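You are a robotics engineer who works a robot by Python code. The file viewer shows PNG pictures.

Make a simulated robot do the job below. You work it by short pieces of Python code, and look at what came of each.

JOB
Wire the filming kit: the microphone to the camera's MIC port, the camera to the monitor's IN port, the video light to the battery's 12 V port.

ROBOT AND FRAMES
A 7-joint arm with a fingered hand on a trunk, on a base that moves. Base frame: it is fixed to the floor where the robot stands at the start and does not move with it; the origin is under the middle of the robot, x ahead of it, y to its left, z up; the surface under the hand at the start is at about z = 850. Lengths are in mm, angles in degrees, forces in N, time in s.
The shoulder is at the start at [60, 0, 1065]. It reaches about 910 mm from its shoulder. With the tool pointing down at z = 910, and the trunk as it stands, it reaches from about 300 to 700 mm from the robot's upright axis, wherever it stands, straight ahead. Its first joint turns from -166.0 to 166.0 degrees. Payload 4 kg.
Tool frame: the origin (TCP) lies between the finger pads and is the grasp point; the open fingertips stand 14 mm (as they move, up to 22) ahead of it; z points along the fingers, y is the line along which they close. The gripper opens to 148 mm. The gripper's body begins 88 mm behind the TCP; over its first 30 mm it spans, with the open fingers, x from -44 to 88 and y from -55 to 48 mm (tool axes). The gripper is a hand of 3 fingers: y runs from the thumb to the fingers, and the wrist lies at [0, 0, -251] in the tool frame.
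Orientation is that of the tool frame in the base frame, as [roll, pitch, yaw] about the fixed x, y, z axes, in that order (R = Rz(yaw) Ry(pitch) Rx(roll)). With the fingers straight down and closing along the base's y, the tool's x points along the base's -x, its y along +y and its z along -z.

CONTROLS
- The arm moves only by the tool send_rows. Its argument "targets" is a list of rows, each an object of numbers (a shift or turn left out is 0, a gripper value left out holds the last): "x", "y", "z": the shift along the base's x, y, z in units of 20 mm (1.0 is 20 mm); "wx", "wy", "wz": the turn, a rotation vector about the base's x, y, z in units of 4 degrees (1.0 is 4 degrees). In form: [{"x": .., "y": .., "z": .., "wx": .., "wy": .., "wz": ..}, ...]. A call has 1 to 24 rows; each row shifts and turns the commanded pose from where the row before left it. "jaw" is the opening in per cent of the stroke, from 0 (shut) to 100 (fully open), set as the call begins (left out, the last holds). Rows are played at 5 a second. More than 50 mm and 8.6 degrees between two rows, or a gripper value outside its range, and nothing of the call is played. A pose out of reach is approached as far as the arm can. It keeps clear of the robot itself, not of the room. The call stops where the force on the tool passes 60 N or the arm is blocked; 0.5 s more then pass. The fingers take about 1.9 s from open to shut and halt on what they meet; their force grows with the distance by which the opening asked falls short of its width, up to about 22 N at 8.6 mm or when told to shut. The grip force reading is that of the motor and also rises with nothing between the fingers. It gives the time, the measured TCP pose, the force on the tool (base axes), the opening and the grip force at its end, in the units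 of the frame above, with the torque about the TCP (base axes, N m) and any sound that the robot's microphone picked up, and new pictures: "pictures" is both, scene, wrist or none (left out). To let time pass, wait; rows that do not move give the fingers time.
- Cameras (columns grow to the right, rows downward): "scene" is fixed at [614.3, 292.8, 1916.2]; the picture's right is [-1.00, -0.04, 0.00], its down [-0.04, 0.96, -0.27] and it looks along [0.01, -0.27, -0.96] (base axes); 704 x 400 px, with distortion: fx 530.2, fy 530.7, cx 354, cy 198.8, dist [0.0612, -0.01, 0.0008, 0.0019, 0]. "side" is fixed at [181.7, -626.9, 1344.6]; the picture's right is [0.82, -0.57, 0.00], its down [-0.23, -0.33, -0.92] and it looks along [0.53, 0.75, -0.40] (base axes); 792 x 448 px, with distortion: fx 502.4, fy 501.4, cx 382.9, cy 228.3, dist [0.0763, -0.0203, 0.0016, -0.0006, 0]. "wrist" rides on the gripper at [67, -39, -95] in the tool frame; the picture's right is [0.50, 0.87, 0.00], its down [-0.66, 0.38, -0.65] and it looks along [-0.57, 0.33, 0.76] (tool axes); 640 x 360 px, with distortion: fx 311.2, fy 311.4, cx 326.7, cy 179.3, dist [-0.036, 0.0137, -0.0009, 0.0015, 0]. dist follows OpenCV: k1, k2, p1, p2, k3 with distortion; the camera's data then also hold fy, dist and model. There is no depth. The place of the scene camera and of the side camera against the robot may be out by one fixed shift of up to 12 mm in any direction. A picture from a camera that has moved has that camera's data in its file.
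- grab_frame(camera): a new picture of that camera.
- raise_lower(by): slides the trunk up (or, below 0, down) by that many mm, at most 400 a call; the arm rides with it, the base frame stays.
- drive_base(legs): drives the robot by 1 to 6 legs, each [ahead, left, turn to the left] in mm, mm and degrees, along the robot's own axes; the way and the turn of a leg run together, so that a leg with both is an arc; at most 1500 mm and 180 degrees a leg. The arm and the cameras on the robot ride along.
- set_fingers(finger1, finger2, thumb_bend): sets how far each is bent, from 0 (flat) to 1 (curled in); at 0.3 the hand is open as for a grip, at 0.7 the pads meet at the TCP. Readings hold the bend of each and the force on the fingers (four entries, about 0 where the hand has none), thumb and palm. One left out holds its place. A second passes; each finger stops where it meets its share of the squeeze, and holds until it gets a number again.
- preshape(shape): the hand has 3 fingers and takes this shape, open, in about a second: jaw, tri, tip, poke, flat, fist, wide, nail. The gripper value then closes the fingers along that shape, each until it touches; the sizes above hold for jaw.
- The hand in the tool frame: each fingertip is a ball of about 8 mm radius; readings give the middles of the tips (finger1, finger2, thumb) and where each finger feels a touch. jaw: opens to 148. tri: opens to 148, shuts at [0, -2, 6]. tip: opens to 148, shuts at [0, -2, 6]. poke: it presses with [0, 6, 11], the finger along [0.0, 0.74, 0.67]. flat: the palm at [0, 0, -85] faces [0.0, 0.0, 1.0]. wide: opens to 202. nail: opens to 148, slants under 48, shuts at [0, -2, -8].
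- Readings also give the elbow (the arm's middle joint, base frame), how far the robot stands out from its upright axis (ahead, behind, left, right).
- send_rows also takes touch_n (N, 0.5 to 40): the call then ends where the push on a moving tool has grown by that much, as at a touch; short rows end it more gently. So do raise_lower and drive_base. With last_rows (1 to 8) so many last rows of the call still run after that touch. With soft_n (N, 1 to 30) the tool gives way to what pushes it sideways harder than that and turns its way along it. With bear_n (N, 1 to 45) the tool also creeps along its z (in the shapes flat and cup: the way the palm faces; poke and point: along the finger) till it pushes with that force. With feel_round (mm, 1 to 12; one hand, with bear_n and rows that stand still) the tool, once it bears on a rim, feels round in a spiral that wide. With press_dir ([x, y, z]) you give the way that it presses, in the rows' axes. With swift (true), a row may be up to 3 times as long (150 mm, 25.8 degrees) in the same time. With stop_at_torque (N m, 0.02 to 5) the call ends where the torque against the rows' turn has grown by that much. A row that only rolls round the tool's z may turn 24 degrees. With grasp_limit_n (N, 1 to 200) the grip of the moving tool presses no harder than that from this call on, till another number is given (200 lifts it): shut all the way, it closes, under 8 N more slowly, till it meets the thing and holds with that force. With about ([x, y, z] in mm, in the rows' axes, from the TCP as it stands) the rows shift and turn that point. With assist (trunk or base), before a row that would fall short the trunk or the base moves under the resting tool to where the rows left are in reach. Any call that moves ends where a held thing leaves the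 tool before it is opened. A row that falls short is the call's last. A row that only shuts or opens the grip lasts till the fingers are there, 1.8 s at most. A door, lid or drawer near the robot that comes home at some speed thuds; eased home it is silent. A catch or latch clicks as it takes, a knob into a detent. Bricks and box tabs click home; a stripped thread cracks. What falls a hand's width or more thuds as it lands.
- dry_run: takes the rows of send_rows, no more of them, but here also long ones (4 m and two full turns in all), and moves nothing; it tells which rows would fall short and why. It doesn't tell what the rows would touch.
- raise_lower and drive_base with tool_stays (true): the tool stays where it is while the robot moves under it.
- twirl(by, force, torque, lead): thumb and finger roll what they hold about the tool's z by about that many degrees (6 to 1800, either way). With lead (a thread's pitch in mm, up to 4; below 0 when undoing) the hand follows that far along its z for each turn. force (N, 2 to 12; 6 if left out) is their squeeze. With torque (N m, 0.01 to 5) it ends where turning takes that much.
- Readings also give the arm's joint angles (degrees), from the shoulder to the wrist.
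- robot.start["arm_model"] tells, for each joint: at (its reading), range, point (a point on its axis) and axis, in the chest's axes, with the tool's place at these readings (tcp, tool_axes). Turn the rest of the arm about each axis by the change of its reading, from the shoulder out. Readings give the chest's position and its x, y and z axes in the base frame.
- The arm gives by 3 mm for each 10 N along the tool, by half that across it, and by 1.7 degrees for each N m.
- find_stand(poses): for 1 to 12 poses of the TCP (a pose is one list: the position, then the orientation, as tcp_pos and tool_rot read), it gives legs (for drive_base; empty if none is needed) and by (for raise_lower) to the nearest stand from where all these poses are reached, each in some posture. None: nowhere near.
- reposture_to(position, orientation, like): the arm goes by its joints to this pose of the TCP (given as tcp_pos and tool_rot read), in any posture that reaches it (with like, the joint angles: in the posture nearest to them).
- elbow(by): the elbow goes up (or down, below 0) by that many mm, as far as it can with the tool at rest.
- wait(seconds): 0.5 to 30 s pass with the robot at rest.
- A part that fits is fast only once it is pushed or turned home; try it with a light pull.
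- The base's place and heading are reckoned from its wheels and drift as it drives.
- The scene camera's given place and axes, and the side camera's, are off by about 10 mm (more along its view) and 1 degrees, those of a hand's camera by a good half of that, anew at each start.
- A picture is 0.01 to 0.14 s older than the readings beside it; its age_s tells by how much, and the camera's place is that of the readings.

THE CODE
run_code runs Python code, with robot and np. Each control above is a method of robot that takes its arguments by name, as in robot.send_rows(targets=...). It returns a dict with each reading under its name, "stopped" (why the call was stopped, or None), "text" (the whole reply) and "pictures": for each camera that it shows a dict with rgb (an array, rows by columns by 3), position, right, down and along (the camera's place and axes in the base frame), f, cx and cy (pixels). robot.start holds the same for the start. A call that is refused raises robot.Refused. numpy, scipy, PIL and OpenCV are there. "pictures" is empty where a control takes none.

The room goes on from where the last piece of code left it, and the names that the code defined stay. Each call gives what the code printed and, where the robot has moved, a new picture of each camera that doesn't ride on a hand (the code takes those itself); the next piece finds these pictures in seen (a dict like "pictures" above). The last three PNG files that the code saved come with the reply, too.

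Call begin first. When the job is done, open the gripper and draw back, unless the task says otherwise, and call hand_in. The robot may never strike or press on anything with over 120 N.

Request:
begin()

```text
The code runs in /workdir/runs/start0.
time: 0.0
tcp_pos: [394.2, 44.6, 1221.9]
tool_rot: [-180.0, 0.0, -180.0]
ft_force: [-0.4, -0.7, -0.3]
ft_torque: [-0.02, 0.01, 0.02]
width: 147.8
grip_force: 0.0
shape: jaw
bend: [0.3, 0.3, 0.3]
finger forces: [0.0, 0.0, 0.0, 0.0, 0.0, 0.0]
fingertips: [[71.1, 40.8, 6.0], [-70.9, 40.7, 6.3], [0.7, -82.0, 5.7]]
joint angles: [-14.0, -3.1, -6.0, 87.2, -0.3, 95.9, -82.2]
elbow: [76.7, -0.4, 1403.5]
trunk travel left (down, up): [-500.0, 90.0]
robot x, y, heading: [-0.8, -1.2, -0.1]
stands out: [476.0, 285.0, 325.0, 261.0]
chest position: [0.5, 0.0, 1063.5]
chest axes: [[1.0, 0.0, 0.0], [0.0, 1.0, -0.0001], [0.0, 0.0001, 1.0]]
at 0 s; pictures: scene, side
```

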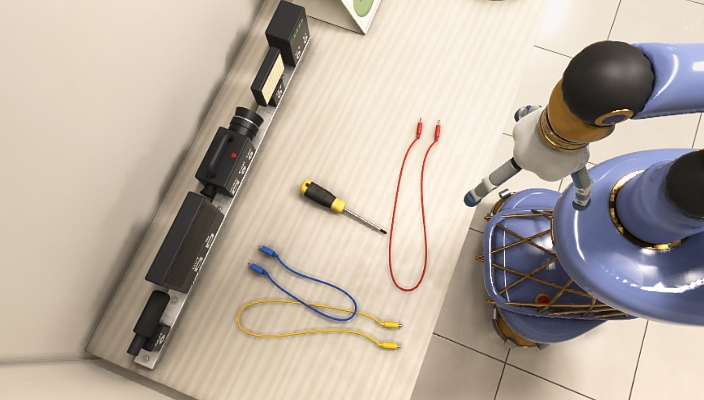

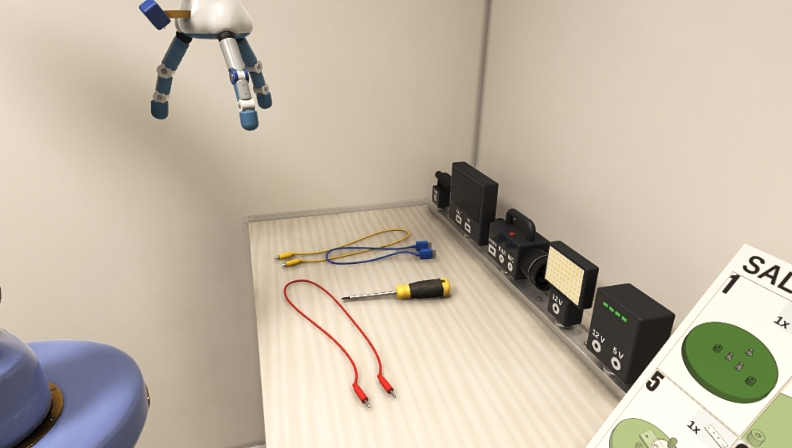

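```python
from PIL import Image
import cv2, json
print(robot.start.keys())
print(robot.start['arm_model'])
print(robot.start['text'])
def save(p,name,scale=1,box=None):
    im=Image.fromarray(p['rgb'] if isinstance(p,dict) else p)
    if box: im=im.crop(box)
    if scale!=1: im=im.resize((int(im.width*scale),int(im.height*scale)),Image.LANCZOS)
    im.save(name)
r=robot.grab_frame(camera='wrist')
print(r.keys()); 
for k,v in r['pictures'].items(): print(k,{a:b for a,b in v.items() if a!='rgb'})
save(r['pictures']['wrist'],'w.png',2)
P=robot.start['pictures']
for k,v in P.items(): print(k,{a:b for a,b in v.items() if a!='rgb'})
save(P['scene'],'a.png',3,(80,0,480,400))
save(P['side'],'b.png',3,(250,130,700,430))
```

```text
dict_keys(['stopped', 'text', 'time', 'tcp_pos', 'tool_rot', 'ft_force', 'ft_torque', 'width', 'grip_force', 'shape', 'bend', 'finger forces', 'fingertips', 'joint angles', 'elbow', 'trunk travel left (down, up)', 'robot x, y, heading', 'stands out', 'chest position', 'chest axes', 'pictures', 'arm_model'])
{'at': [-13.99, -3.12, -6.04, 87.17, -0.34, 95.87, -82.16], 'range': [[-164.0, 164.0], [-84.0, 118.0], [-147.0, 147.0], [2.0, 147.0], [-164.0, 164.0], [-115.0, 115.0], [-172.0, 172.0]], 'point': [[60.0, -0.1, -161.7], [60.0, -0.1, 0.2], [54.7, -1.4, 101.0], [78.3, 0.5, 338.3], [176.6, 14.0, 385.3], [393.2, 44.1, 408.0], [393.3, 44.1, 338.0]], 'axis': [[0.0, 0.0001, -1.0], [-0.2417, 0.9704, 0.0001], [-0.0528, -0.0132, 0.9985], [-0.1383, 0.9904, 0.0058], [0.9852, 0.137, 0.1034], [-0.1377, 0.9905, -0.0001], [0.0011, 0.0001, -1.0]], 'slides': [False, False, False, False, False, False, False], 'tcp': [393.5, 44.1, 157.3], 'tool_axes': [[-1.0, -0.0014, -0.0011], [-0.0014, 1.0, 0.0001], [0.0011, 0.0001, -1.0]]}
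time: 0.0
tcp_pos: [394.2, 44.6, 1221.9]
tool_rot: [-180.0, 0.0, -180.0]
ft_force: [-0.4, -0.7, -0.3]
ft_torque: [-0.02, 0.01, 0.02]
width: 147.8
grip_force: 0.0
shape: jaw
bend: [0.3, 0.3, 0.3]
finger forces: [0.0, 0.0, 0.0, 0.0, 0.0, 0.0]
fingertips: [[71.1, 40.8, 6.0], [-70.9, 40.7, 6.3], [0.7, -82.0, 5.7]]
joint angles: [-14.0, -3.1, -6.0, 87.2, -0.3, 95.9, -82.2]
elbow: [76.7, -0.4, 1403.5]
trunk travel left (down, up): [-500.0, 90.0]
robot x, y, heading: [-0.8, -1.2, -0.1]
stands out: [476.0, 285.0, 325.0, 261.0]
chest position: [0.5, 0.0, 1063.5]
chest axes: [[1.0, 0.0, 0.0], [0.0, 1.0, -0.0001], [0.0, 0.0001, 1.0]]
dict_keys(['stopped', 'text', 'taken', 'pictures'])
wrist {'position': array([ 325.3,    3.1, 1316.8]), 'right': array([-0.5015,  0.8651, -0.0014]), 'down': array([0.6532, 0.3797, 0.6552]), 'along': array([ 0.5674,  0.3277, -0.7555]), 'f': 311.2, 'cx': 326.7, 'cy': 179.3, 'fy': 311.4, 'dist': array([-0.036 ,  0.0137, -0.0009,  0.0015,  0.    ]), 'model': 'radial', 'age_s': 0.083}
scene {'position': array([ 614.3,  292.8, 1916.2]), 'right': array([-0.9992, -0.04  ,  0.    ]), 'down': array([-0.0386,  0.9629, -0.2672]), 'along': array([ 0.0107, -0.267 , -0.9637]), 'f': 530.2, 'cx': 354.0, 'cy': 198.8, 'fy': 530.7, 'dist': array([ 0.0612, -0.01  ,  0.0008,  0.0019,  0.    ]), 'model': 'radial', 'age_s': 0.07}
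wrist {'position': array([ 325.3,    3.1, 1316.8]), 'right': array([-0.5015,  0.8651, -0.0014]), 'down': array([0.6532, 0.3797, 0.6552]), 'along': array([ 0.5674,  0.3277, -0.7555]), 'f': 311.2, 'cx': 326.7, 'cy': 179.3, 'fy': 311.4, 'dist': array([-0.036 ,  0.0137, -0.0009,  0.0015,  0.    ]), 'model': 'radial', 'age_s': 0.083}
side {'position': array([ 181.7, -626.9, 1344.6]), 'right': array([ 0.8197, -0.5728,  0.    ]), 'down': array([-0.2278, -0.326 , -0.9175]), 'along': array([ 0.5256,  0.7521, -0.3977]), 'f': 502.4, 'cx': 382.9, 'cy': 228.3, 'fy': 501.4, 'dist': array([ 0.0763, -0.0203,  0.0016, -0.0006,  0.    ]), 'model': 'radial', 'age_s': 0.082}
at 0 s; pictures: w.png, a.png, b.png
```

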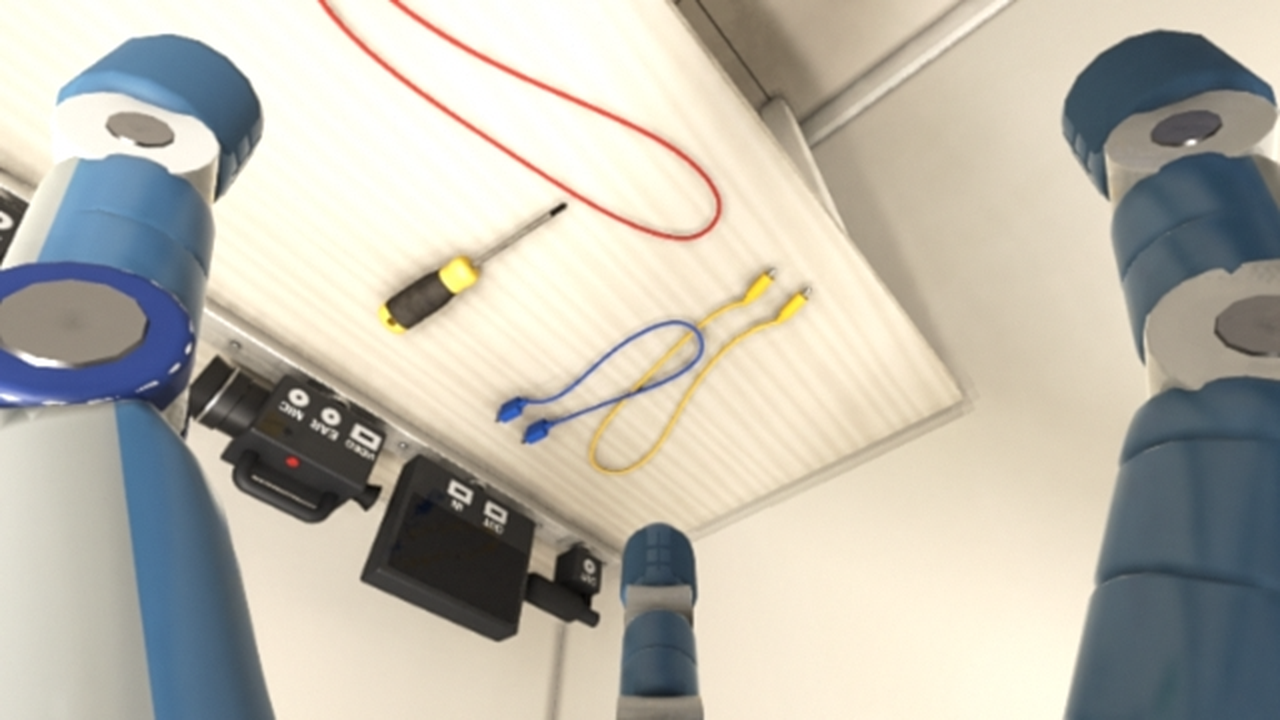

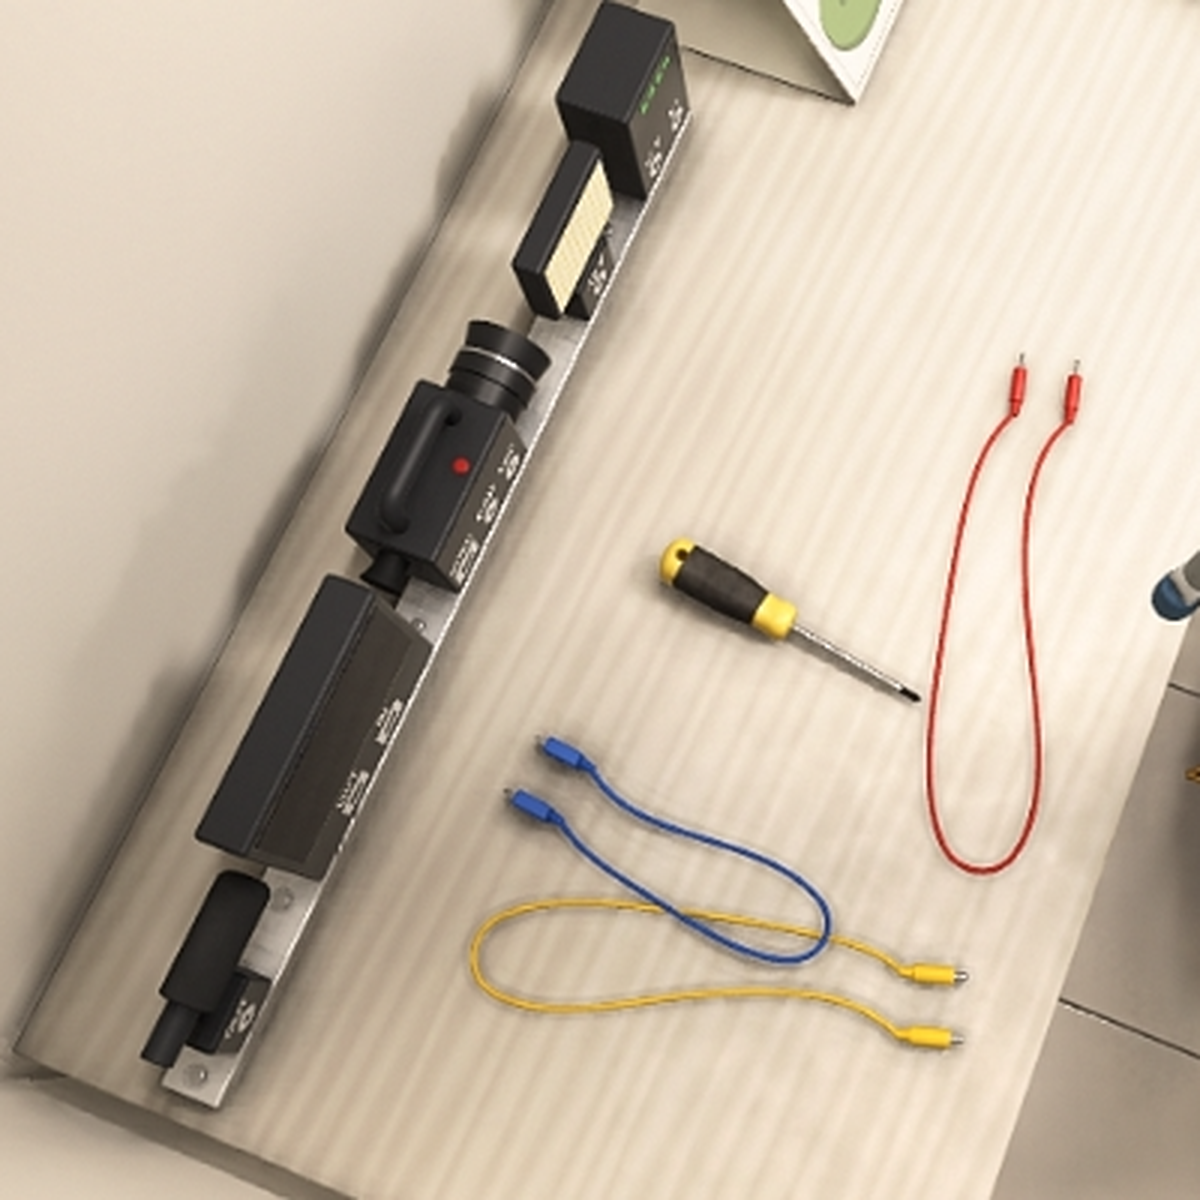

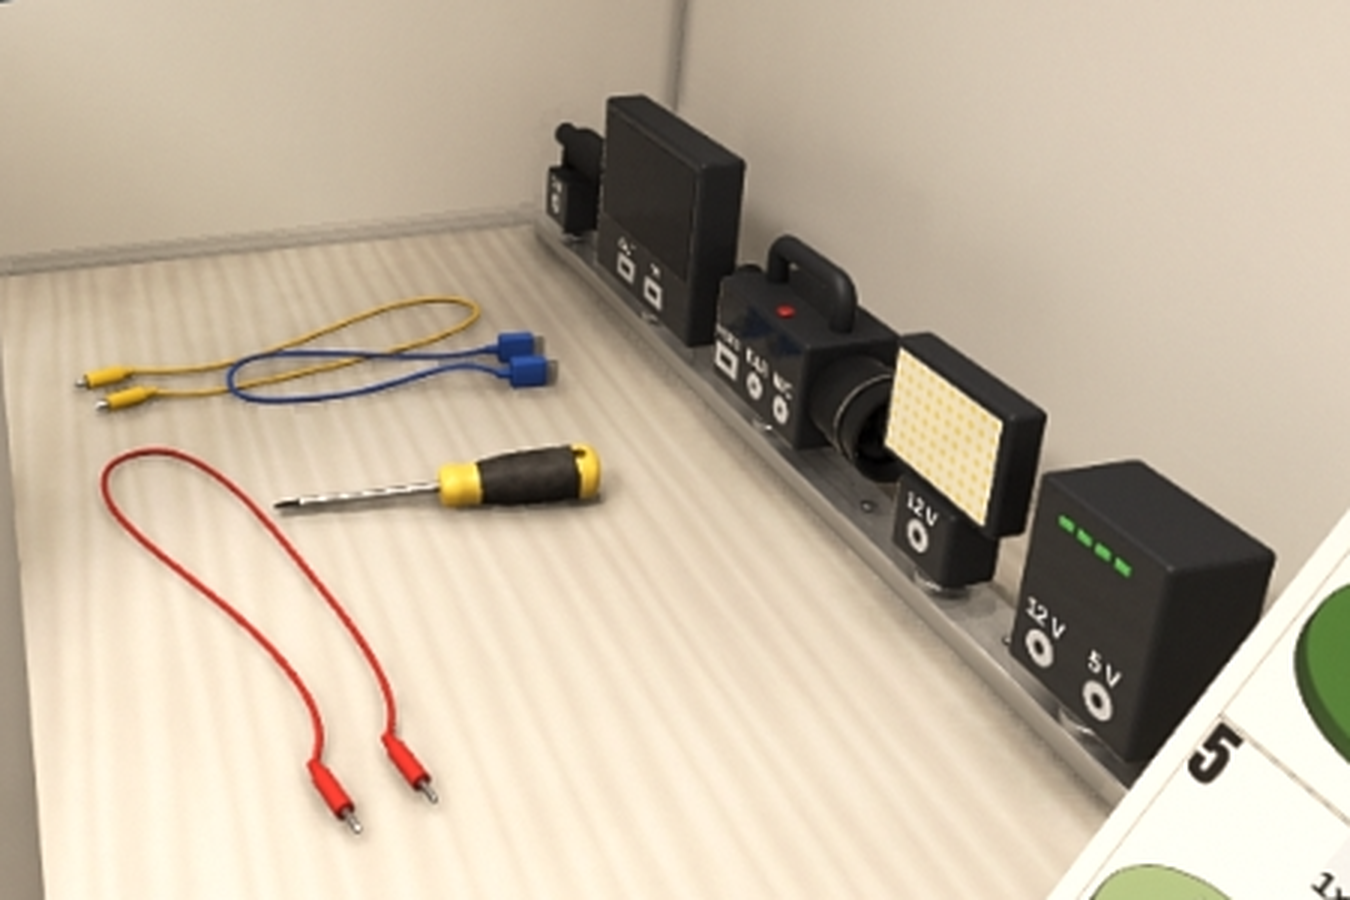

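```python
from scipy.spatial.transform import Rotation as Rot
np.set_printoptions(precision=1,suppress=True,linewidth=160)
def camK(p): return np.array([[p['f'],0,p['cx']],[0,p['fy'],p['cy']],[0,0,1.]])
def camR(p):
    M=np.array([p['right'],p['down'],p['along']],float).T
    u,s,vt=np.linalg.svd(M); return u@vt
def ray(p,uv):
    n=cv2.undistortPoints(np.array([[uv]],float),camK(p),np.array(p['dist'],float))[0,0]
    d=camR(p)@np.array([n[0],n[1],1.]); return np.array(p['position'],float),d/np.linalg.norm(d)
def onz(p,uv,z):
    o,d=ray(p,uv); return o+d*(z-o[2])/d[2]
def onplane(p,uv,p0,n):
    o,d=ray(p,uv); return o+d*((p0-o)@n)/(d@n)
def tri(*obs):
    A=np.zeros((3,3));b=np.zeros(3);rs=[ray(p,uv) for p,uv in obs]
    for o,d in rs:
        M=np.eye(3)-np.outer(d,d);A+=M;b+=M@o
    X=np.linalg.solve(A,b)
    return X,np.array([np.linalg.norm(np.cross(X-o,d)) for o,d in rs])
def proj(p,X):
    X=np.atleast_2d(np.array(X,float)); Xc=(X-p['position'])@camR(p)
    uv,_=cv2.projectPoints(Xc,np.zeros(3),np.zeros(3),camK(p),np.array(p['dist'],float)); return uv[:,0]
S0=P['scene'];D0=P['side'];W0=P['wrist']
a=lambda u,v:(80+(u+.5)/3-.5,(v+.5)/3-.5)
b=lambda u,v:(250+(u+.5)/3-.5,130+(v+.5)/3-.5)
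w=lambda u,v:((u+.5)/2-.5,(v+.5)/2-.5)
pts={'red1':(a(1018,385),b(408,763),None),'red2':(a(1073,392),b(335,795),None),
'blue1':(a(562,752),b(528,371),w(511,410)),'blue2':(a(530,804),b(516,346),w(536,432)),
'yel1':(a(935,975),b(125,399),w(759,287)),'yel2':(a(930,1037),b(106,377),w(793,306)),
'sdtip':(a(920,698),b(277,506),w(566,205)),
'bat12':(a(656,165),b(1039,648),None),'bat5':(a(678,118),b(1098,700),None),'light':(a(601,275),b(917,535),None),
'MIC':(a(513,463),b(780,410),w(298,398)),'EAR':(a(491,510),b(754,386),w(331,417)),'VIDEO':(a(467,560),b(726,361),w(366,437)),
'IN':(a(394,722),b(653,292),w(460,492)),'OUT':(a(361,793),b(626,267),w(495,513)),'mic':(a(247,1018),b(556,203),w(589,567))}
for k,(s,d,ww) in pts.items():
    print(k,tri((S0,s),(D0,d)), tri((S0,s),(D0,d),(W0,ww)) if ww else '')
print('table corner',onz(S0,(85,348),850),onz(S0,(409,399),850),onz(S0,(550,0),850),onz(S0,(265,0),850),onz(S0,(200,399),850))
```

```text
red1 (array([ 500.1, -165.1,  863.3]), array([7.5, 7.5])) 
red2 (array([ 461.4, -161.7,  862. ]), array([8., 8.])) 
blue1 (array([800.9, 111.9, 868.6]), array([6.9, 6.9])) (array([800.1, 109.4, 867.3]), array([7.7, 6.9, 4.2]))
blue2 (array([818.7, 147.4, 869.6]), array([6.8, 6.8])) (array([818. , 145. , 867.9]), array([7.5, 7. , 4.4]))
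yel1 (array([551.4, 246.1, 864.8]), array([7.7, 7.7])) (array([550.3, 243.4, 862.6]), array([8.5, 8.1, 5.1]))
yel2 (array([554.3, 284.1, 865.5]), array([8.2, 8.2])) (array([552.8, 281.9, 862.6]), array([8.2, 9.3, 5.3]))
sdtip (array([565. ,  65.1, 864. ]), array([8.1, 8.1])) (array([563.5,  62. , 863.2]), array([8.7, 8.4, 4.6]))
bat12 (array([ 762.4, -307.8,  904.1]), array([7.4, 7.4])) 
bat5 (array([ 748.9, -345.3,  905.1]), array([7.4, 7.4])) 
light (array([ 793.6, -217.4,  907.7]), array([6., 6.])) 
MIC (array([843.7, -77.6, 906. ]), array([7., 7.])) (array([842.8, -79.8, 906.6]), array([8.2, 6.2, 3.2]))
EAR (array([856. , -44.4, 905. ]), array([7.6, 7.6])) (array([855. , -47. , 905.5]), array([9. , 6.7, 3.8]))
VIDEO (array([868.4,  -8.6, 905.1]), array([7.4, 7.4])) (array([867.6, -11. , 905.3]), array([8.5, 6.7, 3.4]))
IN (array([905.3, 101.2, 906.7]), array([9.1, 9.1])) (array([904.8,  98.9, 906.2]), array([10.1,  8.4,  3.6]))
OUT (array([921.1, 147.5, 907.1]), array([9.4, 9.4])) (array([920.8, 145.2, 906.7]), array([10.6,  8.6,  3.6]))
mic (array([972. , 287.1, 907.2]), array([8.3, 8.3])) (array([972.1, 285.9, 905.9]), array([8.7, 8.1, 2.7]))
table corner [1127.1  312.1  850. ] [508.  381.5 850. ] [ 197.8 -491.7  850. ] [ 850.7 -469.5  850. ] [898.5 396.2 850. ]
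at 0 s; pictures: none, as the robot has not moved
```

```python
LAST={'r':robot.start}
def show(r,keys=('stopped','time','tcp_pos','tool_rot','ft_force','ft_torque','width','grip_force','finger forces','fingertips')):
    print('; '.join(f"{k}: {np.array(r[k]).tolist() if k!='stopped' else r[k]}" for k in keys if k in r))
def call(name,**kw):
    r=getattr(robot,name)(**kw)
    if 'tcp_pos' in r: LAST['r']=r
    return r
def grab(c='wrist'): return robot.grab_frame(camera=c)['pictures'][c]
def jaw(j,n=1,**kw): return call('send_rows',targets=[{}]*n,jaw=j,**kw)
ims=[];sides=[]
for sh in ['nail','tip','jaw']:
    r=call('preshape',shape=sh)
    for j in [15,6]:
        r=jaw(j); print(sh,j); show(r,('width','bend','fingertips','grip_force'))
    ims.append(grab()['rgb']); sides.append(grab('side')['rgb'][0:200,80:330])
print(r['text'])
save(np.vstack(ims),'w.png',1.3); save(np.hstack(sides),'b.png',2)
```

```text
nail 15
width: 20.5; bend: [0.71, 0.71, 0.57]; fingertips: [[14.9, 7.6, -8.6], [-14.9, 8.3, -9.2], [-0.5, -19.1, -8.5]]; grip_force: 0.1
nail 6
width: 8.4; bend: [0.74, 0.74, 0.61]; fingertips: [[9.3, 5.3, -8.7], [-9.4, 4.6, -9.2], [-0.3, -12.0, -7.8]]; grip_force: 0.0
tip 15
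width: 23.7; bend: [0.66, 0.66, 0.63]; fingertips: [[14.4, 7.9, 5.1], [-14.0, 7.3, 4.6], [-0.1, -19.2, 4.7]]; grip_force: 0.1
tip 6
width: 8.8; bend: [0.71, 0.71, 0.68]; fingertips: [[5.3, 3.4, 2.9], [-5.6, 2.6, 3.6], [0.3, -9.6, 4.2]]; grip_force: 0.0
jaw 15
width: 22.2; bend: [0.64, 0.64, 0.64]; fingertips: [[15.8, 9.0, 5.8], [-15.4, 9.0, 6.0], [-0.4, -18.5, 5.9]]; grip_force: 0.1
jaw 6
width: 8.7; bend: [0.7, 0.7, 0.68]; fingertips: [[7.4, 3.9, 3.5], [-7.9, 4.3, 3.9], [0.1, -10.4, 5.3]]; grip_force: 0.1
time: 14.9
tcp_pos: [394.2, 44.6, 1221.9]
tool_rot: [-180.0, 0.0, -180.0]
ft_force: [0.6, 0.7, -0.4]
mean force: [-0.04, 0.26, 0.12]
ft_torque: [0.01, 0.02, 0.01]
width: 8.7
grip_force: 0.1
shape: jaw
bend: [0.7, 0.7, 0.68]
finger forces: [0.0, 0.1, 0.0, 0.1, 0.0, 0.0]
fingertips: [[7.4, 3.9, 3.5], [-7.9, 4.3, 3.9], [0.1, -10.4, 5.3]]
joint angles: [-14.0, -3.1, -6.0, 87.2, -0.3, 95.9, -82.2]
elbow: [76.7, -0.4, 1403.5]
joints allow a turn about the tool's z of: [250.0, -90.0]
trunk travel left (down, up): [-500.0, 90.0]
robot x, y, heading: [-0.8, -1.2, -0.1]
stands out: [446.0, 285.0, 325.0, 261.0]
chest position: [0.5, 0.0, 1063.5]
chest axes: [[1.0, 0.0, 0.0], [0.0, 1.0, -0.0001], [0.0, 0.0001, 1.0]]
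at 15 s; pictures: scene, side, w.png, b.png
```

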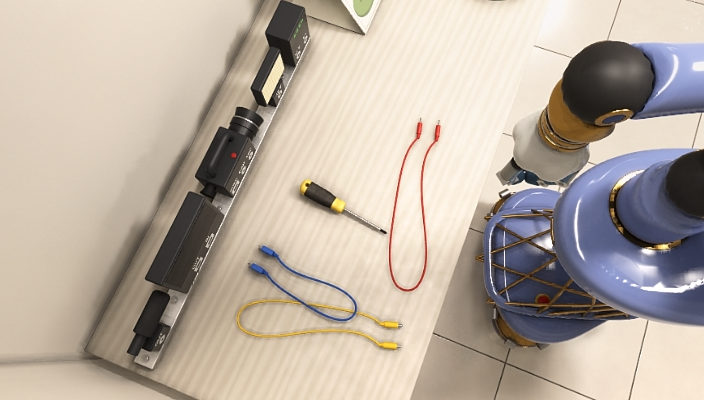

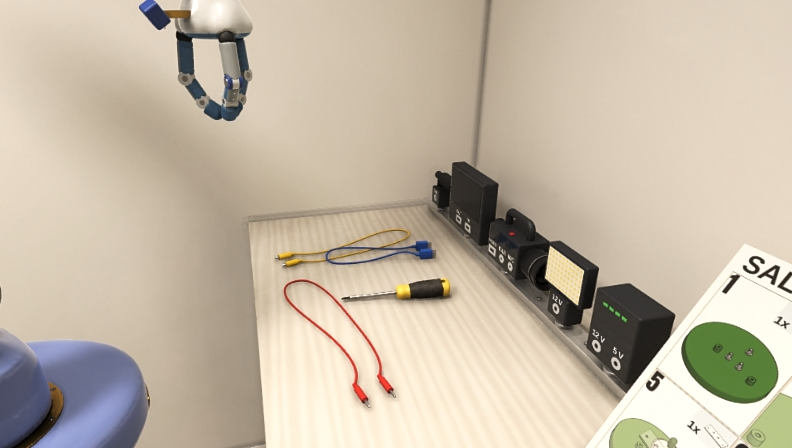

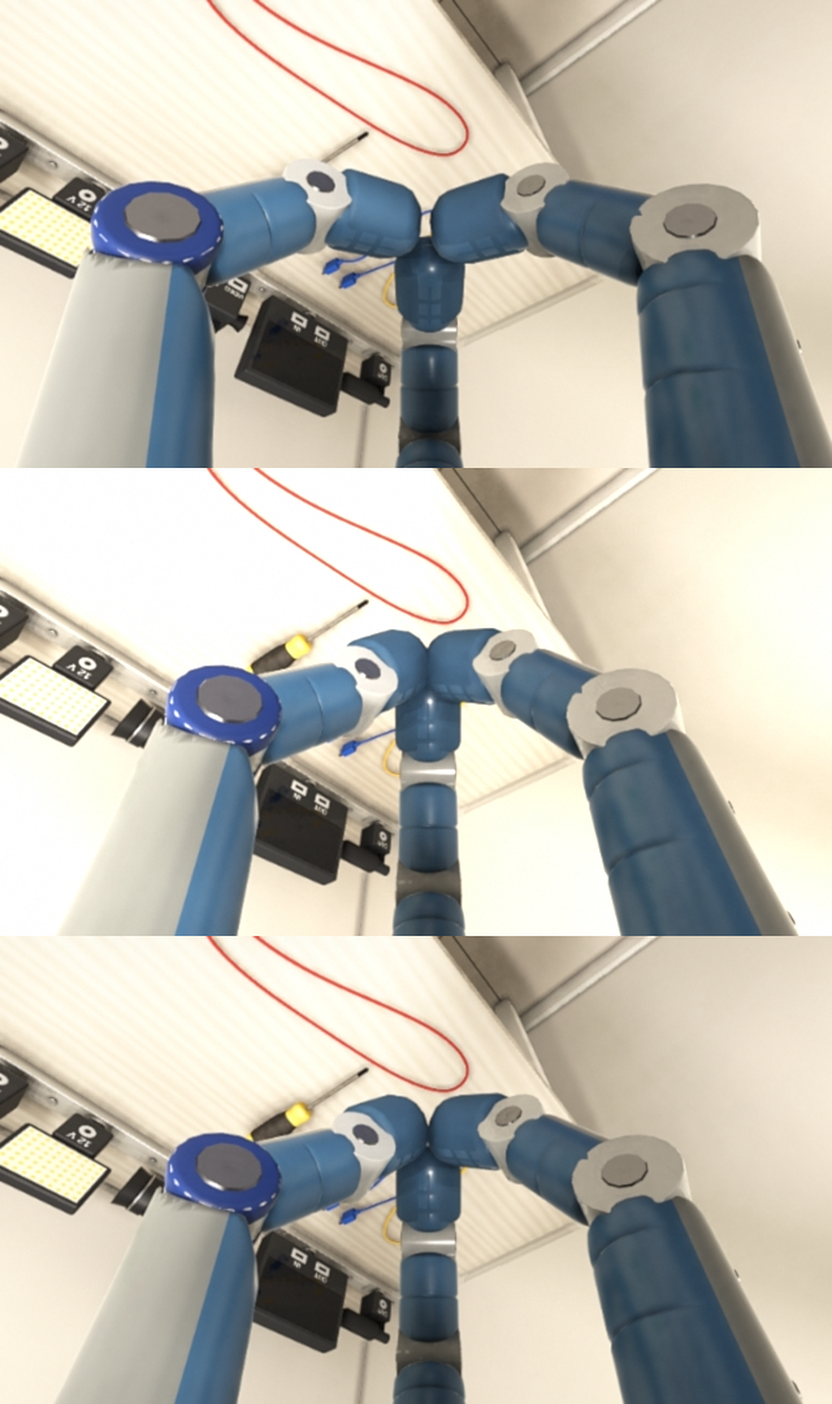

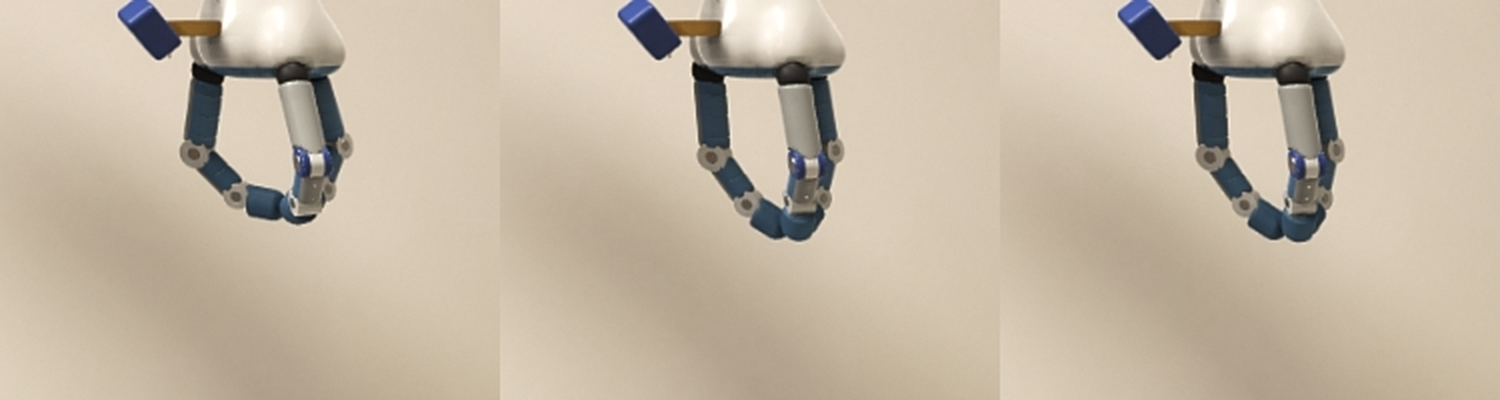

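```python
def pose(r=None):
    r=r or LAST['r']; return np.array(r['tcp_pos'],float),Rot.from_euler('xyz',r['tool_rot'],degrees=True).as_matrix()
def Rz(a): return Rot.from_euler('z',a,degrees=True).as_matrix()
def Ry(a): return Rot.from_euler('y',a,degrees=True).as_matrix()
def Rx(a): return Rot.from_euler('x',a,degrees=True).as_matrix()
RD=np.diag([-1.,1,-1])
def mkrows(dp,rv,step=30,astep=6,nmin=1):
    dp=np.array(dp,float);rv=np.array(rv,float)
    n=int(max(nmin,np.ceil(np.linalg.norm(dp)/step),np.ceil(np.linalg.norm(rv)/astep)))
    return [dict(zip(['x','y','z','wx','wy','wz'],[float(v) for v in np.r_[dp/20/n,rv/4/n]])) for _ in range(n)]
def play(rows,**kw):
    for i in range(0,len(rows),24):
        r=call('send_rows',targets=rows[i:i+24],**kw)
        if r['stopped']: print('STOPPED',r['stopped']); break
    return r
def rowsto(p,R=None,step=30,astep=6,frm=None):
    p0,R0=frm or pose()
    rv=np.zeros(3) if R is None else Rot.from_matrix(R@R0.T).as_rotvec(degrees=True)
    return mkrows(np.array(p,float)-p0,rv,step,astep)
def goto(p,R=None,step=30,astep=6,**kw):
    r=play(rowsto(p,R,step,astep),**kw)
    p1,R1=pose(); e=np.linalg.norm(p1-p)
    if e>3: print('off by',p1-np.array(p))
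    return r
def shift(dp,step=30,**kw): return play(mkrows(dp,[0,0,0],step),**kw)
def dry(p,R=None):
    return robot.dry_run(targets=rowsto(p,R,200,40))['text']
r=jaw(100)
r=goto([480,-160,1050],Rz(-30)@RD); show(r)
W1=grab(); 
r=goto([480,-165,930]); show(r)
W2=grab(); 
save(W1,'a.png',2); save(W2,'b.png',2)
```

```text
stopped: None; time: 19.4; tcp_pos: [478.4, -161.4, 1049.8]; tool_rot: [-180.0, 0.0, 150.0]; ft_force: [-1.5, -0.1, 0.2]; ft_torque: [0.01, 0.0, -0.02]; width: 148.0; grip_force: 0.0; finger forces: [0.1, 0.0, 0.1, 0.0, 0.0, 0.0]; fingertips: [[71.1, 40.5, 6.2], [-70.7, 41.2, 5.8], [0.1, -82.2, 6.2]]
stopped: None; time: 20.7; tcp_pos: [479.7, -164.1, 929.8]; tool_rot: [-179.9, 0.1, 150.0]; ft_force: [0.2, -0.1, 0.7]; ft_torque: [-0.04, -0.01, 0.02]; width: 148.0; grip_force: 0.1; finger forces: [0.1, 0.1, 0.0, 0.0, 0.0, 0.0]; fingertips: [[71.1, 40.5, 6.2], [-70.7, 41.2, 5.8], [0.1, -82.2, 6.2]]
at 21 s; pictures: scene, side, a.png, b.png
```

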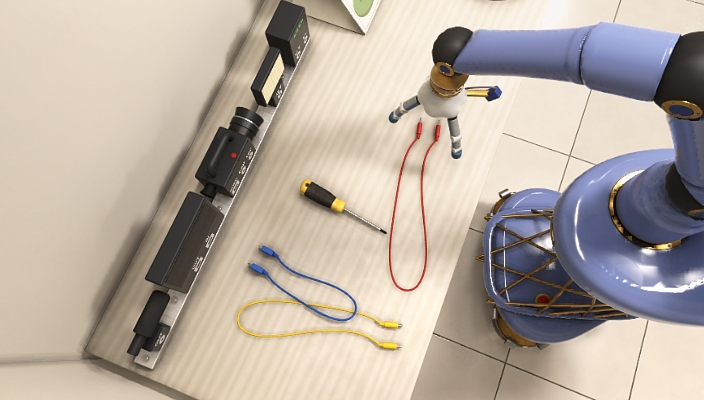

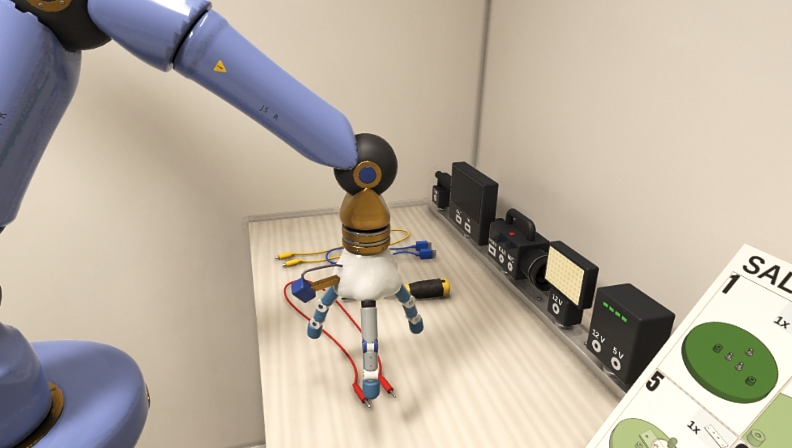

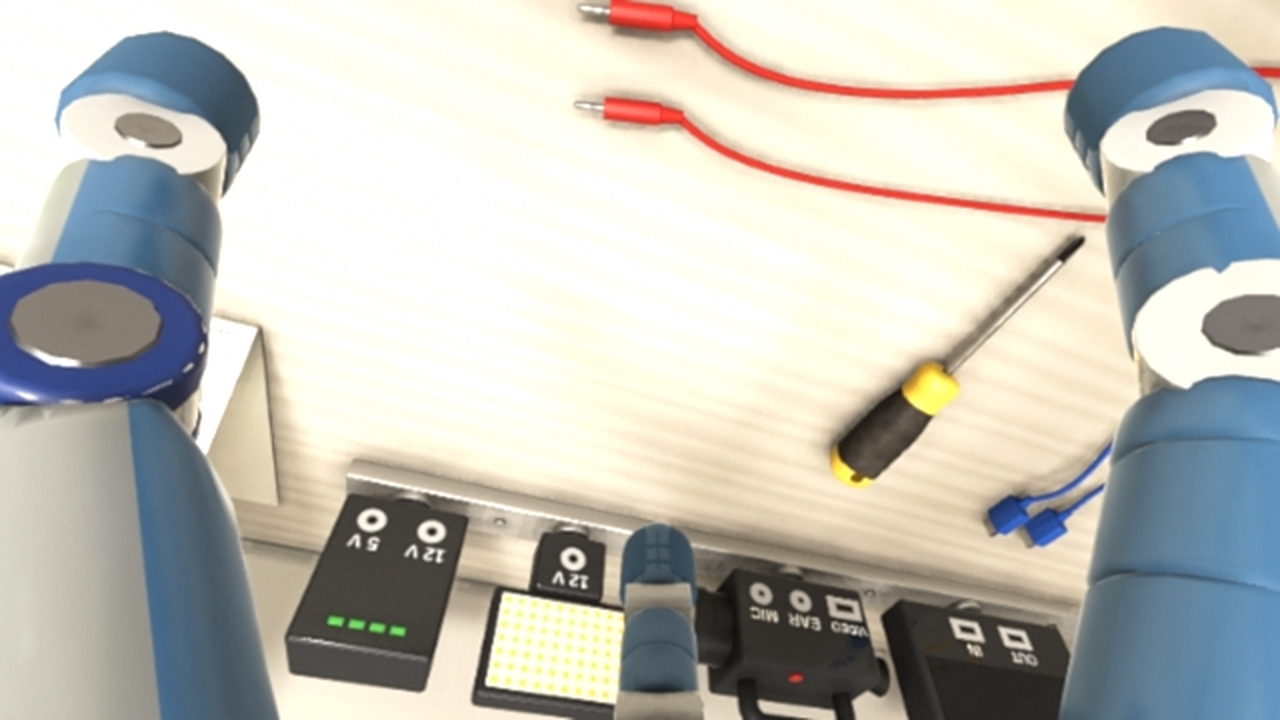

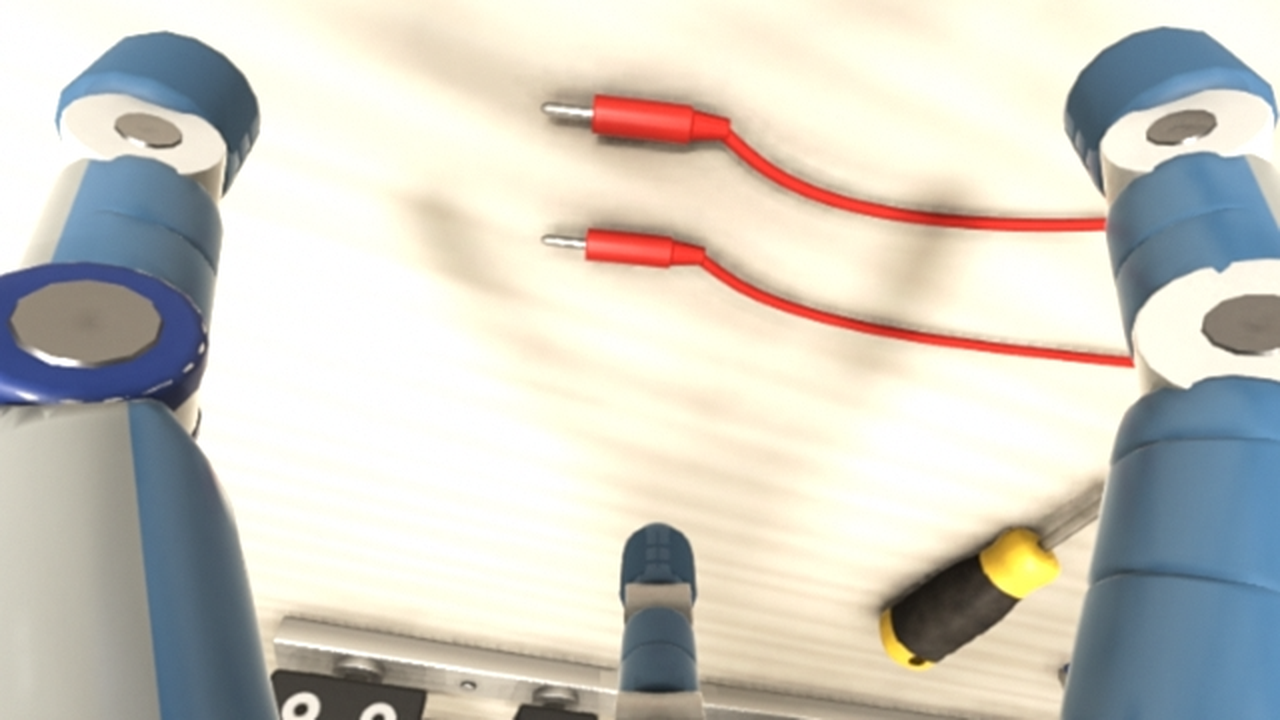

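```python
def Rf(yaw,tilt=0,roll=0): return Rz(yaw)@Ry(-tilt)@Rx(roll)@Rz(-30)@RD
def snap():
    p=grab(); p=dict(p); p['tcp'],p['R']=pose(); p['tips']=np.array(LAST['r']['fingertips']); return p
print('sign corner',onz(S0,(365,34),850),onz(S0,(308,16),850))
V=[]
for p,R in [([560,-170,940],Rf(-19.5,0)),([650,-200,950],Rf(-19.5,20)),([660,-120,960],Rf(-50,15,10)),([660,-170,980],Rf(10,10,-15)),([700,-60,950],Rf(-19.5,30)),([640,-100,1030],Rf(-19.5,10,25))]:
    r=goto(p,R); r=call('wait',seconds=0.5); V.append(snap()); show(r,('tcp_pos','tool_rot','ft_force','joint angles'))
def sheet(ps,name,cols=2,scale=1):
    ims=[(p['rgb'] if isinstance(p,dict) else p) for p in ps]
    while len(ims)%cols: ims.append(ims[0]*0)
    save(np.vstack([np.hstack(ims[i:i+cols]) for i in range(0,len(ims),cols)]),name,scale)
sheet(V,'a.png')
```

```text
sign corner [ 616.9 -391.2  850. ] [ 749.1 -432.2  850. ]
tcp_pos: [561.5, -169.9, 940.0]; tool_rot: [180.0, 0.1, 130.8]; ft_force: [-0.1, -1.0, 0.1]; joint angles: [4.5, 37.8, -21.6, 82.6, 14.8, 62.3, -69.5]
tcp_pos: [649.4, -201.3, 949.4]; tool_rot: [169.4, 17.1, 128.7]; ft_force: [-0.7, 0.0, -0.1]; joint angles: [6.3, 39.2, -19.5, 80.7, 18.3, 42.8, -71.2]
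tcp_pos: [660.7, -119.8, 960.5]; tool_rot: [164.0, 8.1, 100.2]; ft_force: [0.0, -0.6, 0.3]; joint angles: [-8.0, 39.8, -29.1, 80.0, 23.3, 47.7, -37.0]
tcp_pos: [660.2, -169.5, 980.1]; tool_rot: [-172.1, 15.8, 159.7]; ft_force: [0.2, 0.4, -0.1]; joint angles: [-0.3, 41.3, -20.5, 70.7, 4.5, 55.0, -84.5]
tcp_pos: [698.6, -60.2, 949.7]; tool_rot: [164.2, 25.9, 126.8]; ft_force: [-0.5, 0.0, -0.1]; joint angles: [-16.0, 39.2, -26.6, 86.4, 14.3, 29.1, -52.2]
tcp_pos: [640.7, -100.1, 1033.0]; tool_rot: [153.2, -3.2, 133.5]; ft_force: [0.1, 0.3, -0.5]; joint angles: [15.3, 34.8, -7.9, 73.5, 33.0, 66.3, -76.3]
at 33 s; pictures: scene, side, a.png
```

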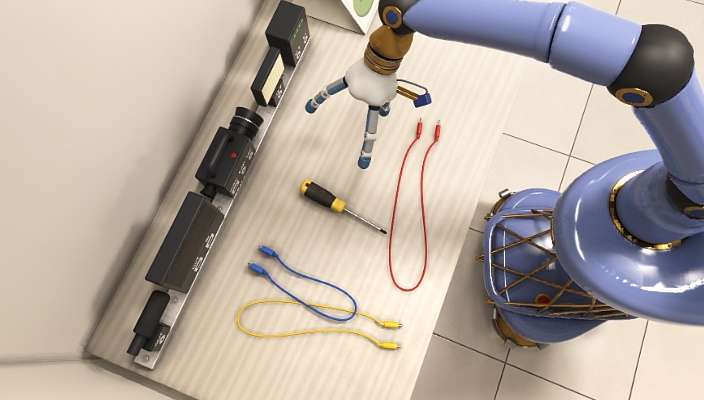

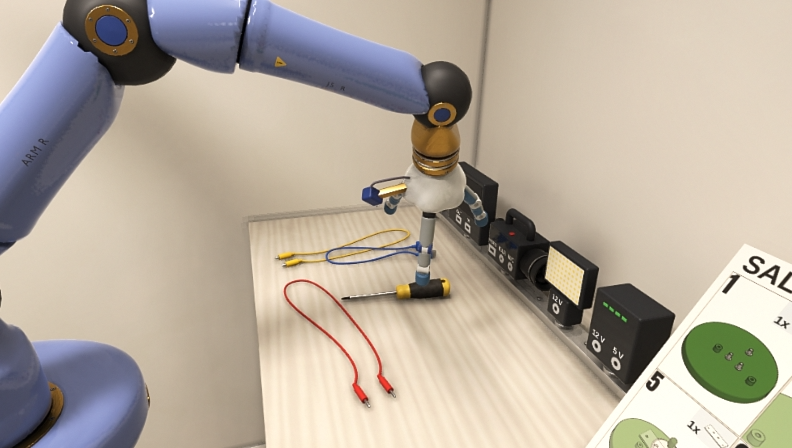

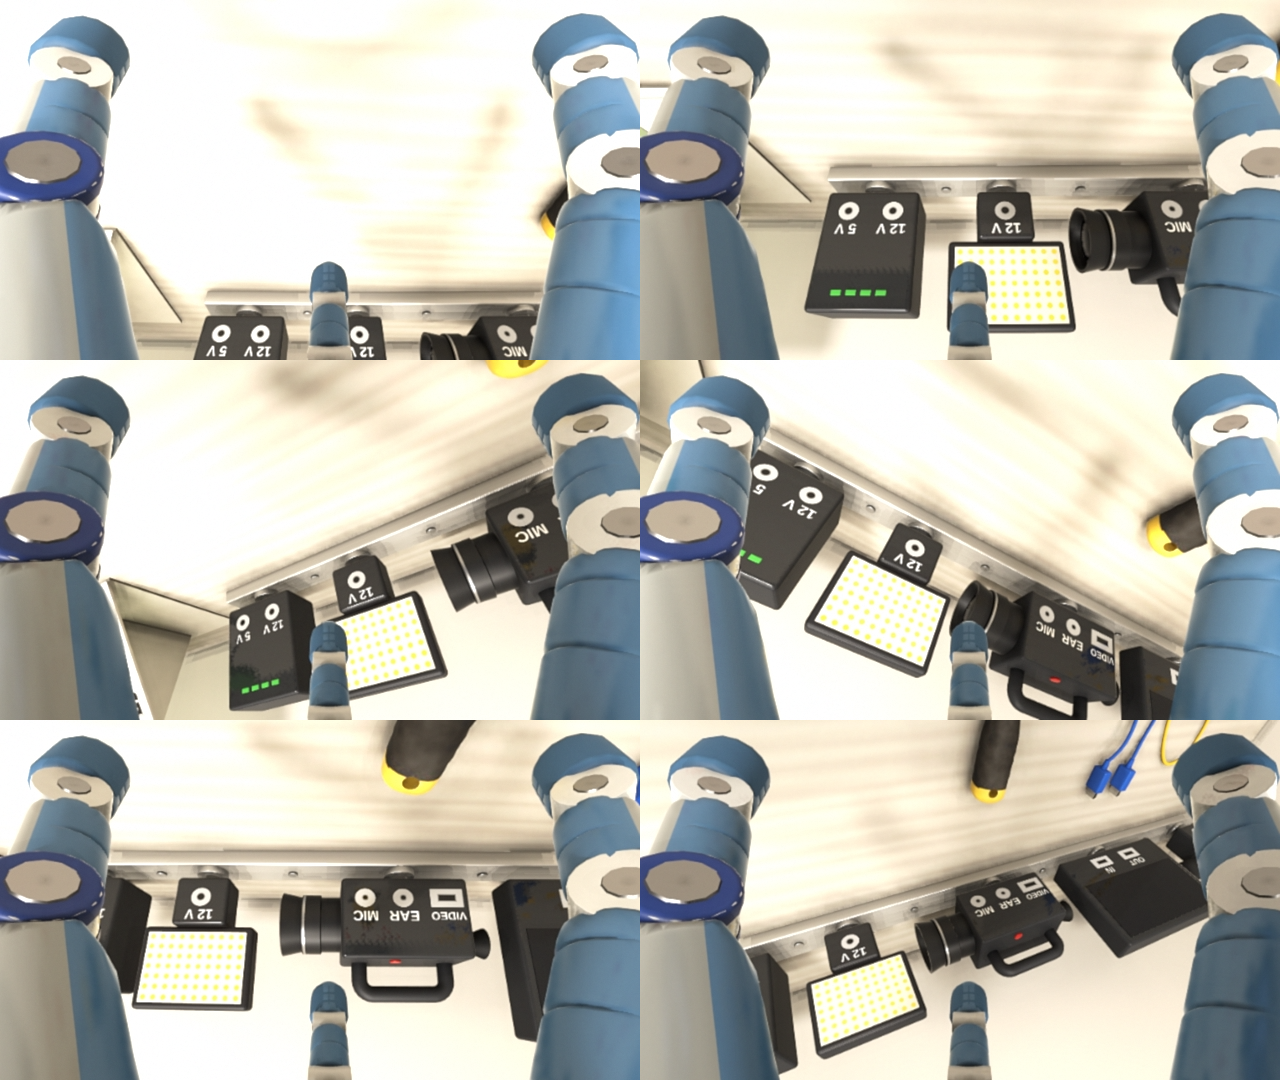

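```python
from scipy import ndimage as ndi
from scipy.optimize import least_squares
def ringc(p,uv,R=18):
    g=p['rgb'].astype(float).mean(2); u,v=int(round(uv[0])),int(round(uv[1]))
    k=4; x0,y0=max(u-R,0),max(v-R,0)
    c=g[y0:v+R+1,x0:u+R+1]; c=cv2.resize(c,None,fx=k,fy=k,interpolation=cv2.INTER_CUBIC)
    cu,cv=(uv[0]-x0+.5)*k-.5,(uv[1]-y0+.5)*k-.5
    yy,xx=np.indices(c.shape); near=np.hypot(xx-cu,yy-cv)<7*k
    hi=np.percentile(c[near],85); lo=np.percentile(c,20)
    m=ndi.binary_fill_holes(c>(hi+lo)/2); m=ndi.binary_opening(m,iterations=k*2)
    L,n=ndi.label(m); l=L[int(cv),int(cu)]
    if l==0: return None
    cy,cx=ndi.center_of_mass(L==l); return np.array([(cx+.5)/k-.5+x0,(cy+.5)/k-.5+y0]),np.sqrt((L==l).sum()/np.pi)/k
for p in (W1,W2):
    pass
obs={0:{'bat5':(221,333),'bat12':(260,333),'MIC':(507,334)},
1:{'bat5':(208,210),'bat12':(252,210),'light':(364,209),'MIC':(531,208)},
2:{'bat5':(243,262),'bat12':(272,251),'light':(356,219),'MIC':(520,156)},
3:{'bat5':(125,112),'bat12':(170,135),'light':(275,188),'MIC':(406,253),'EAR':(433,266),'VIDEO':(461,280)},
4:{'light':(200,176),'MIC':(365,177),'EAR':(403,177),'VIDEO':(445,178)},
5:{'light':(210,221),'MIC':(337,183),'EAR':(363,174),'VIDEO':(390,165),'IN':(461,142),'OUT':(488,134)}}
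OB=[]
for i,o in obs.items():
    for k,uv in o.items():
        c=ringc(V[i],uv); print(i,k,c); OB.append((i,k,c[0]))
# nominal hand-eye
def handeye(p): return p['R'].T@(p['position']-p['tcp']), p['R'].T@camR(p)
for p in V: print(handeye(p)[0])
t0=np.mean([handeye(p)[0] for p in V],0); Rc0=Rot.from_matrix([handeye(p)[1] for p in V]).mean().as_matrix()
def corr(p,he):
    q=dict(p); M=camR(p)@Rot.from_rotvec(he[3:6],degrees=True).as_matrix()
    q['position']=p['position']+p['R']@he[:3]; q['right'],q['down'],q['along']=M.T; return q
names=sorted({k for _,k,_ in OB if sum(kk==k for _,kk,_ in OB)>1})
X0={k:tri(*[(V[i],uv) for i,kk,uv in OB if kk==k]) for k in names}; print(X0)
def res(x):
    he=x[:6]; Xs=dict(zip(names,x[6:].reshape(-1,3))); Vc=[corr(p,he) for p in V]
    return np.r_[np.concatenate([proj(Vc[i],Xs[k])[0]-uv for i,k,uv in OB if k in Xs])/0.4,he[:3]/4,he[3:]/0.6]
s=least_squares(res,np.r_[np.zeros(6),np.concatenate([X0[k][0] for k in names])])
with np.printoptions(precision=2):
    print(s.x[:6],np.sqrt(np.diag(np.linalg.inv(s.jac.T@s.jac)))[:6],s.fun[:-6].std()*.4); print(dict(zip(names,s.x[6:].reshape(-1,3))))
    print(s.fun[:-6].reshape(-1,2).T*.4)
```

```text
0 bat5 (array([220.8, 333.1]), np.float64(8.93510483030121))
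0 bat12 (array([259.9, 333.6]), np.float64(9.049045155196218))
0 MIC (array([506.6, 333.7]), np.float64(8.884866446580956))
1 bat5 (array([208.4, 210.5]), np.float64(9.484847472821787))
1 bat12 (array([252.4, 210.4]), np.float64(9.632618118796934))
1 light (array([364.5, 210.1]), np.float64(9.65427954578648))
1 MIC (array([531.4, 208.8]), np.float64(9.528792947374095))
2 bat5 (array([242.4, 262.2]), np.float64(6.997145087008294))
2 bat12 (array([271.5, 251.3]), np.float64(7.459527262401011))
2 light (array([356.1, 219.4]), np.float64(8.715313912338846))
2 MIC (array([520.2, 156.5]), np.float64(11.08187407270466))
3 bat5 (array([125.1, 112. ]), np.float64(10.25677421920473))
3 bat12 (array([170.3, 135. ]), np.float64(9.950591388005307))
3 light (array([274.5, 187.7]), np.float64(9.038045947101358))
3 MIC (array([406.5, 253.7]), np.float64(7.649139556457185))
3 EAR (array([432.9, 266.8]), np.float64(7.412708283918696))
3 VIDEO (array([461.4, 280.9]), np.float64(10.047090258180953))
4 light (array([200.5, 176.4]), np.float64(9.448070104876805))
4 MIC (array([364.6, 177.2]), np.float64(9.676920462714051))
4 EAR (array([402.7, 177.6]), np.float64(9.724090217828726))
4 VIDEO (array([446.2, 177.7]), np.float64(13.727325035155395))
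5 light (array([209.7, 221.3]), np.float64(8.029797402182952))
5 MIC (array([337.6, 180.8]), np.float64(6.612701461165342))
5 EAR (array([362.6, 172.9]), np.float64(6.328298551387898))
5 VIDEO (array([389.6, 164.4]), np.float64(8.586531743802064))
5 IN (array([461.4, 141.5]), np.float64(7.528549269852807))
5 OUT (array([488.1, 133. ]), np.float64(7.034009733693362))
[ 67.  -39.6 -95.8]
[ 66.3 -39.1 -96.1]
[ 66.3 -39.6 -95.4]
[ 68.4 -39.8 -96.2]
[ 66.8 -40.3 -95.5]
[ 67.4 -40.7 -94.5]
{'EAR': (array([865.5, -47.4, 899. ]), array([0.4, 0.4, 0.5])), 'MIC': (array([852. , -79.6, 901.5]), array([1.8, 0.9, 2.1, 1.5, 2.3, 1.3])), 'VIDEO': (array([879. ,  -9.8, 898.8]), array([0.3, 0.3, 0.4])), 'bat12': (array([ 772. , -318. ,  900.2]), array([1.1, 0.3, 1.1, 2.5])), 'bat5': (array([ 758.7, -356.2,  900.1]), array([1.2, 0.2, 1.2, 2.5])), 'light': (array([ 804.7, -222.7,  899.7]), array([1.6, 2.1, 1.2, 1.8, 0.9]))}
[-2.14  1.66  6.66 -0.56 -0.56 -0.23] [0.68 0.69 0.92 0.12 0.16 0.07] 0.3243341734392502
{'EAR': array([866.26, -51.63, 898.14]), 'MIC': array([854.75, -83.84, 898.52]), 'VIDEO': array([879.45, -14.8 , 897.86]), 'bat12': array([ 771.62, -318.41,  900.11]), 'bat5': array([ 758.24, -355.78,  900.44]), 'light': array([ 805.79, -224.82,  898.99])}
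[[-0.27 -0.35 -1.14 -0.02  0.01 -0.08  0.62 -0.14 -0.1   0.11  0.32  0.2   0.25 -0.04 -0.01 -0.05 -0.03 -0.05 -0.04 -0.01 -0.06  0.06  0.23  0.22  0.27]
 [ 0.29  0.35  0.37 -0.39 -0.43 -0.74 -0.82  0.01  0.03 -0.07  0.04  0.24  0.23  0.02 -0.16 -0.27 -0.25  0.67  0.5   0.14  0.08  0.1   0.06  0.02  0.04]]
at 33 s; pictures: none, as the robot has not moved
```

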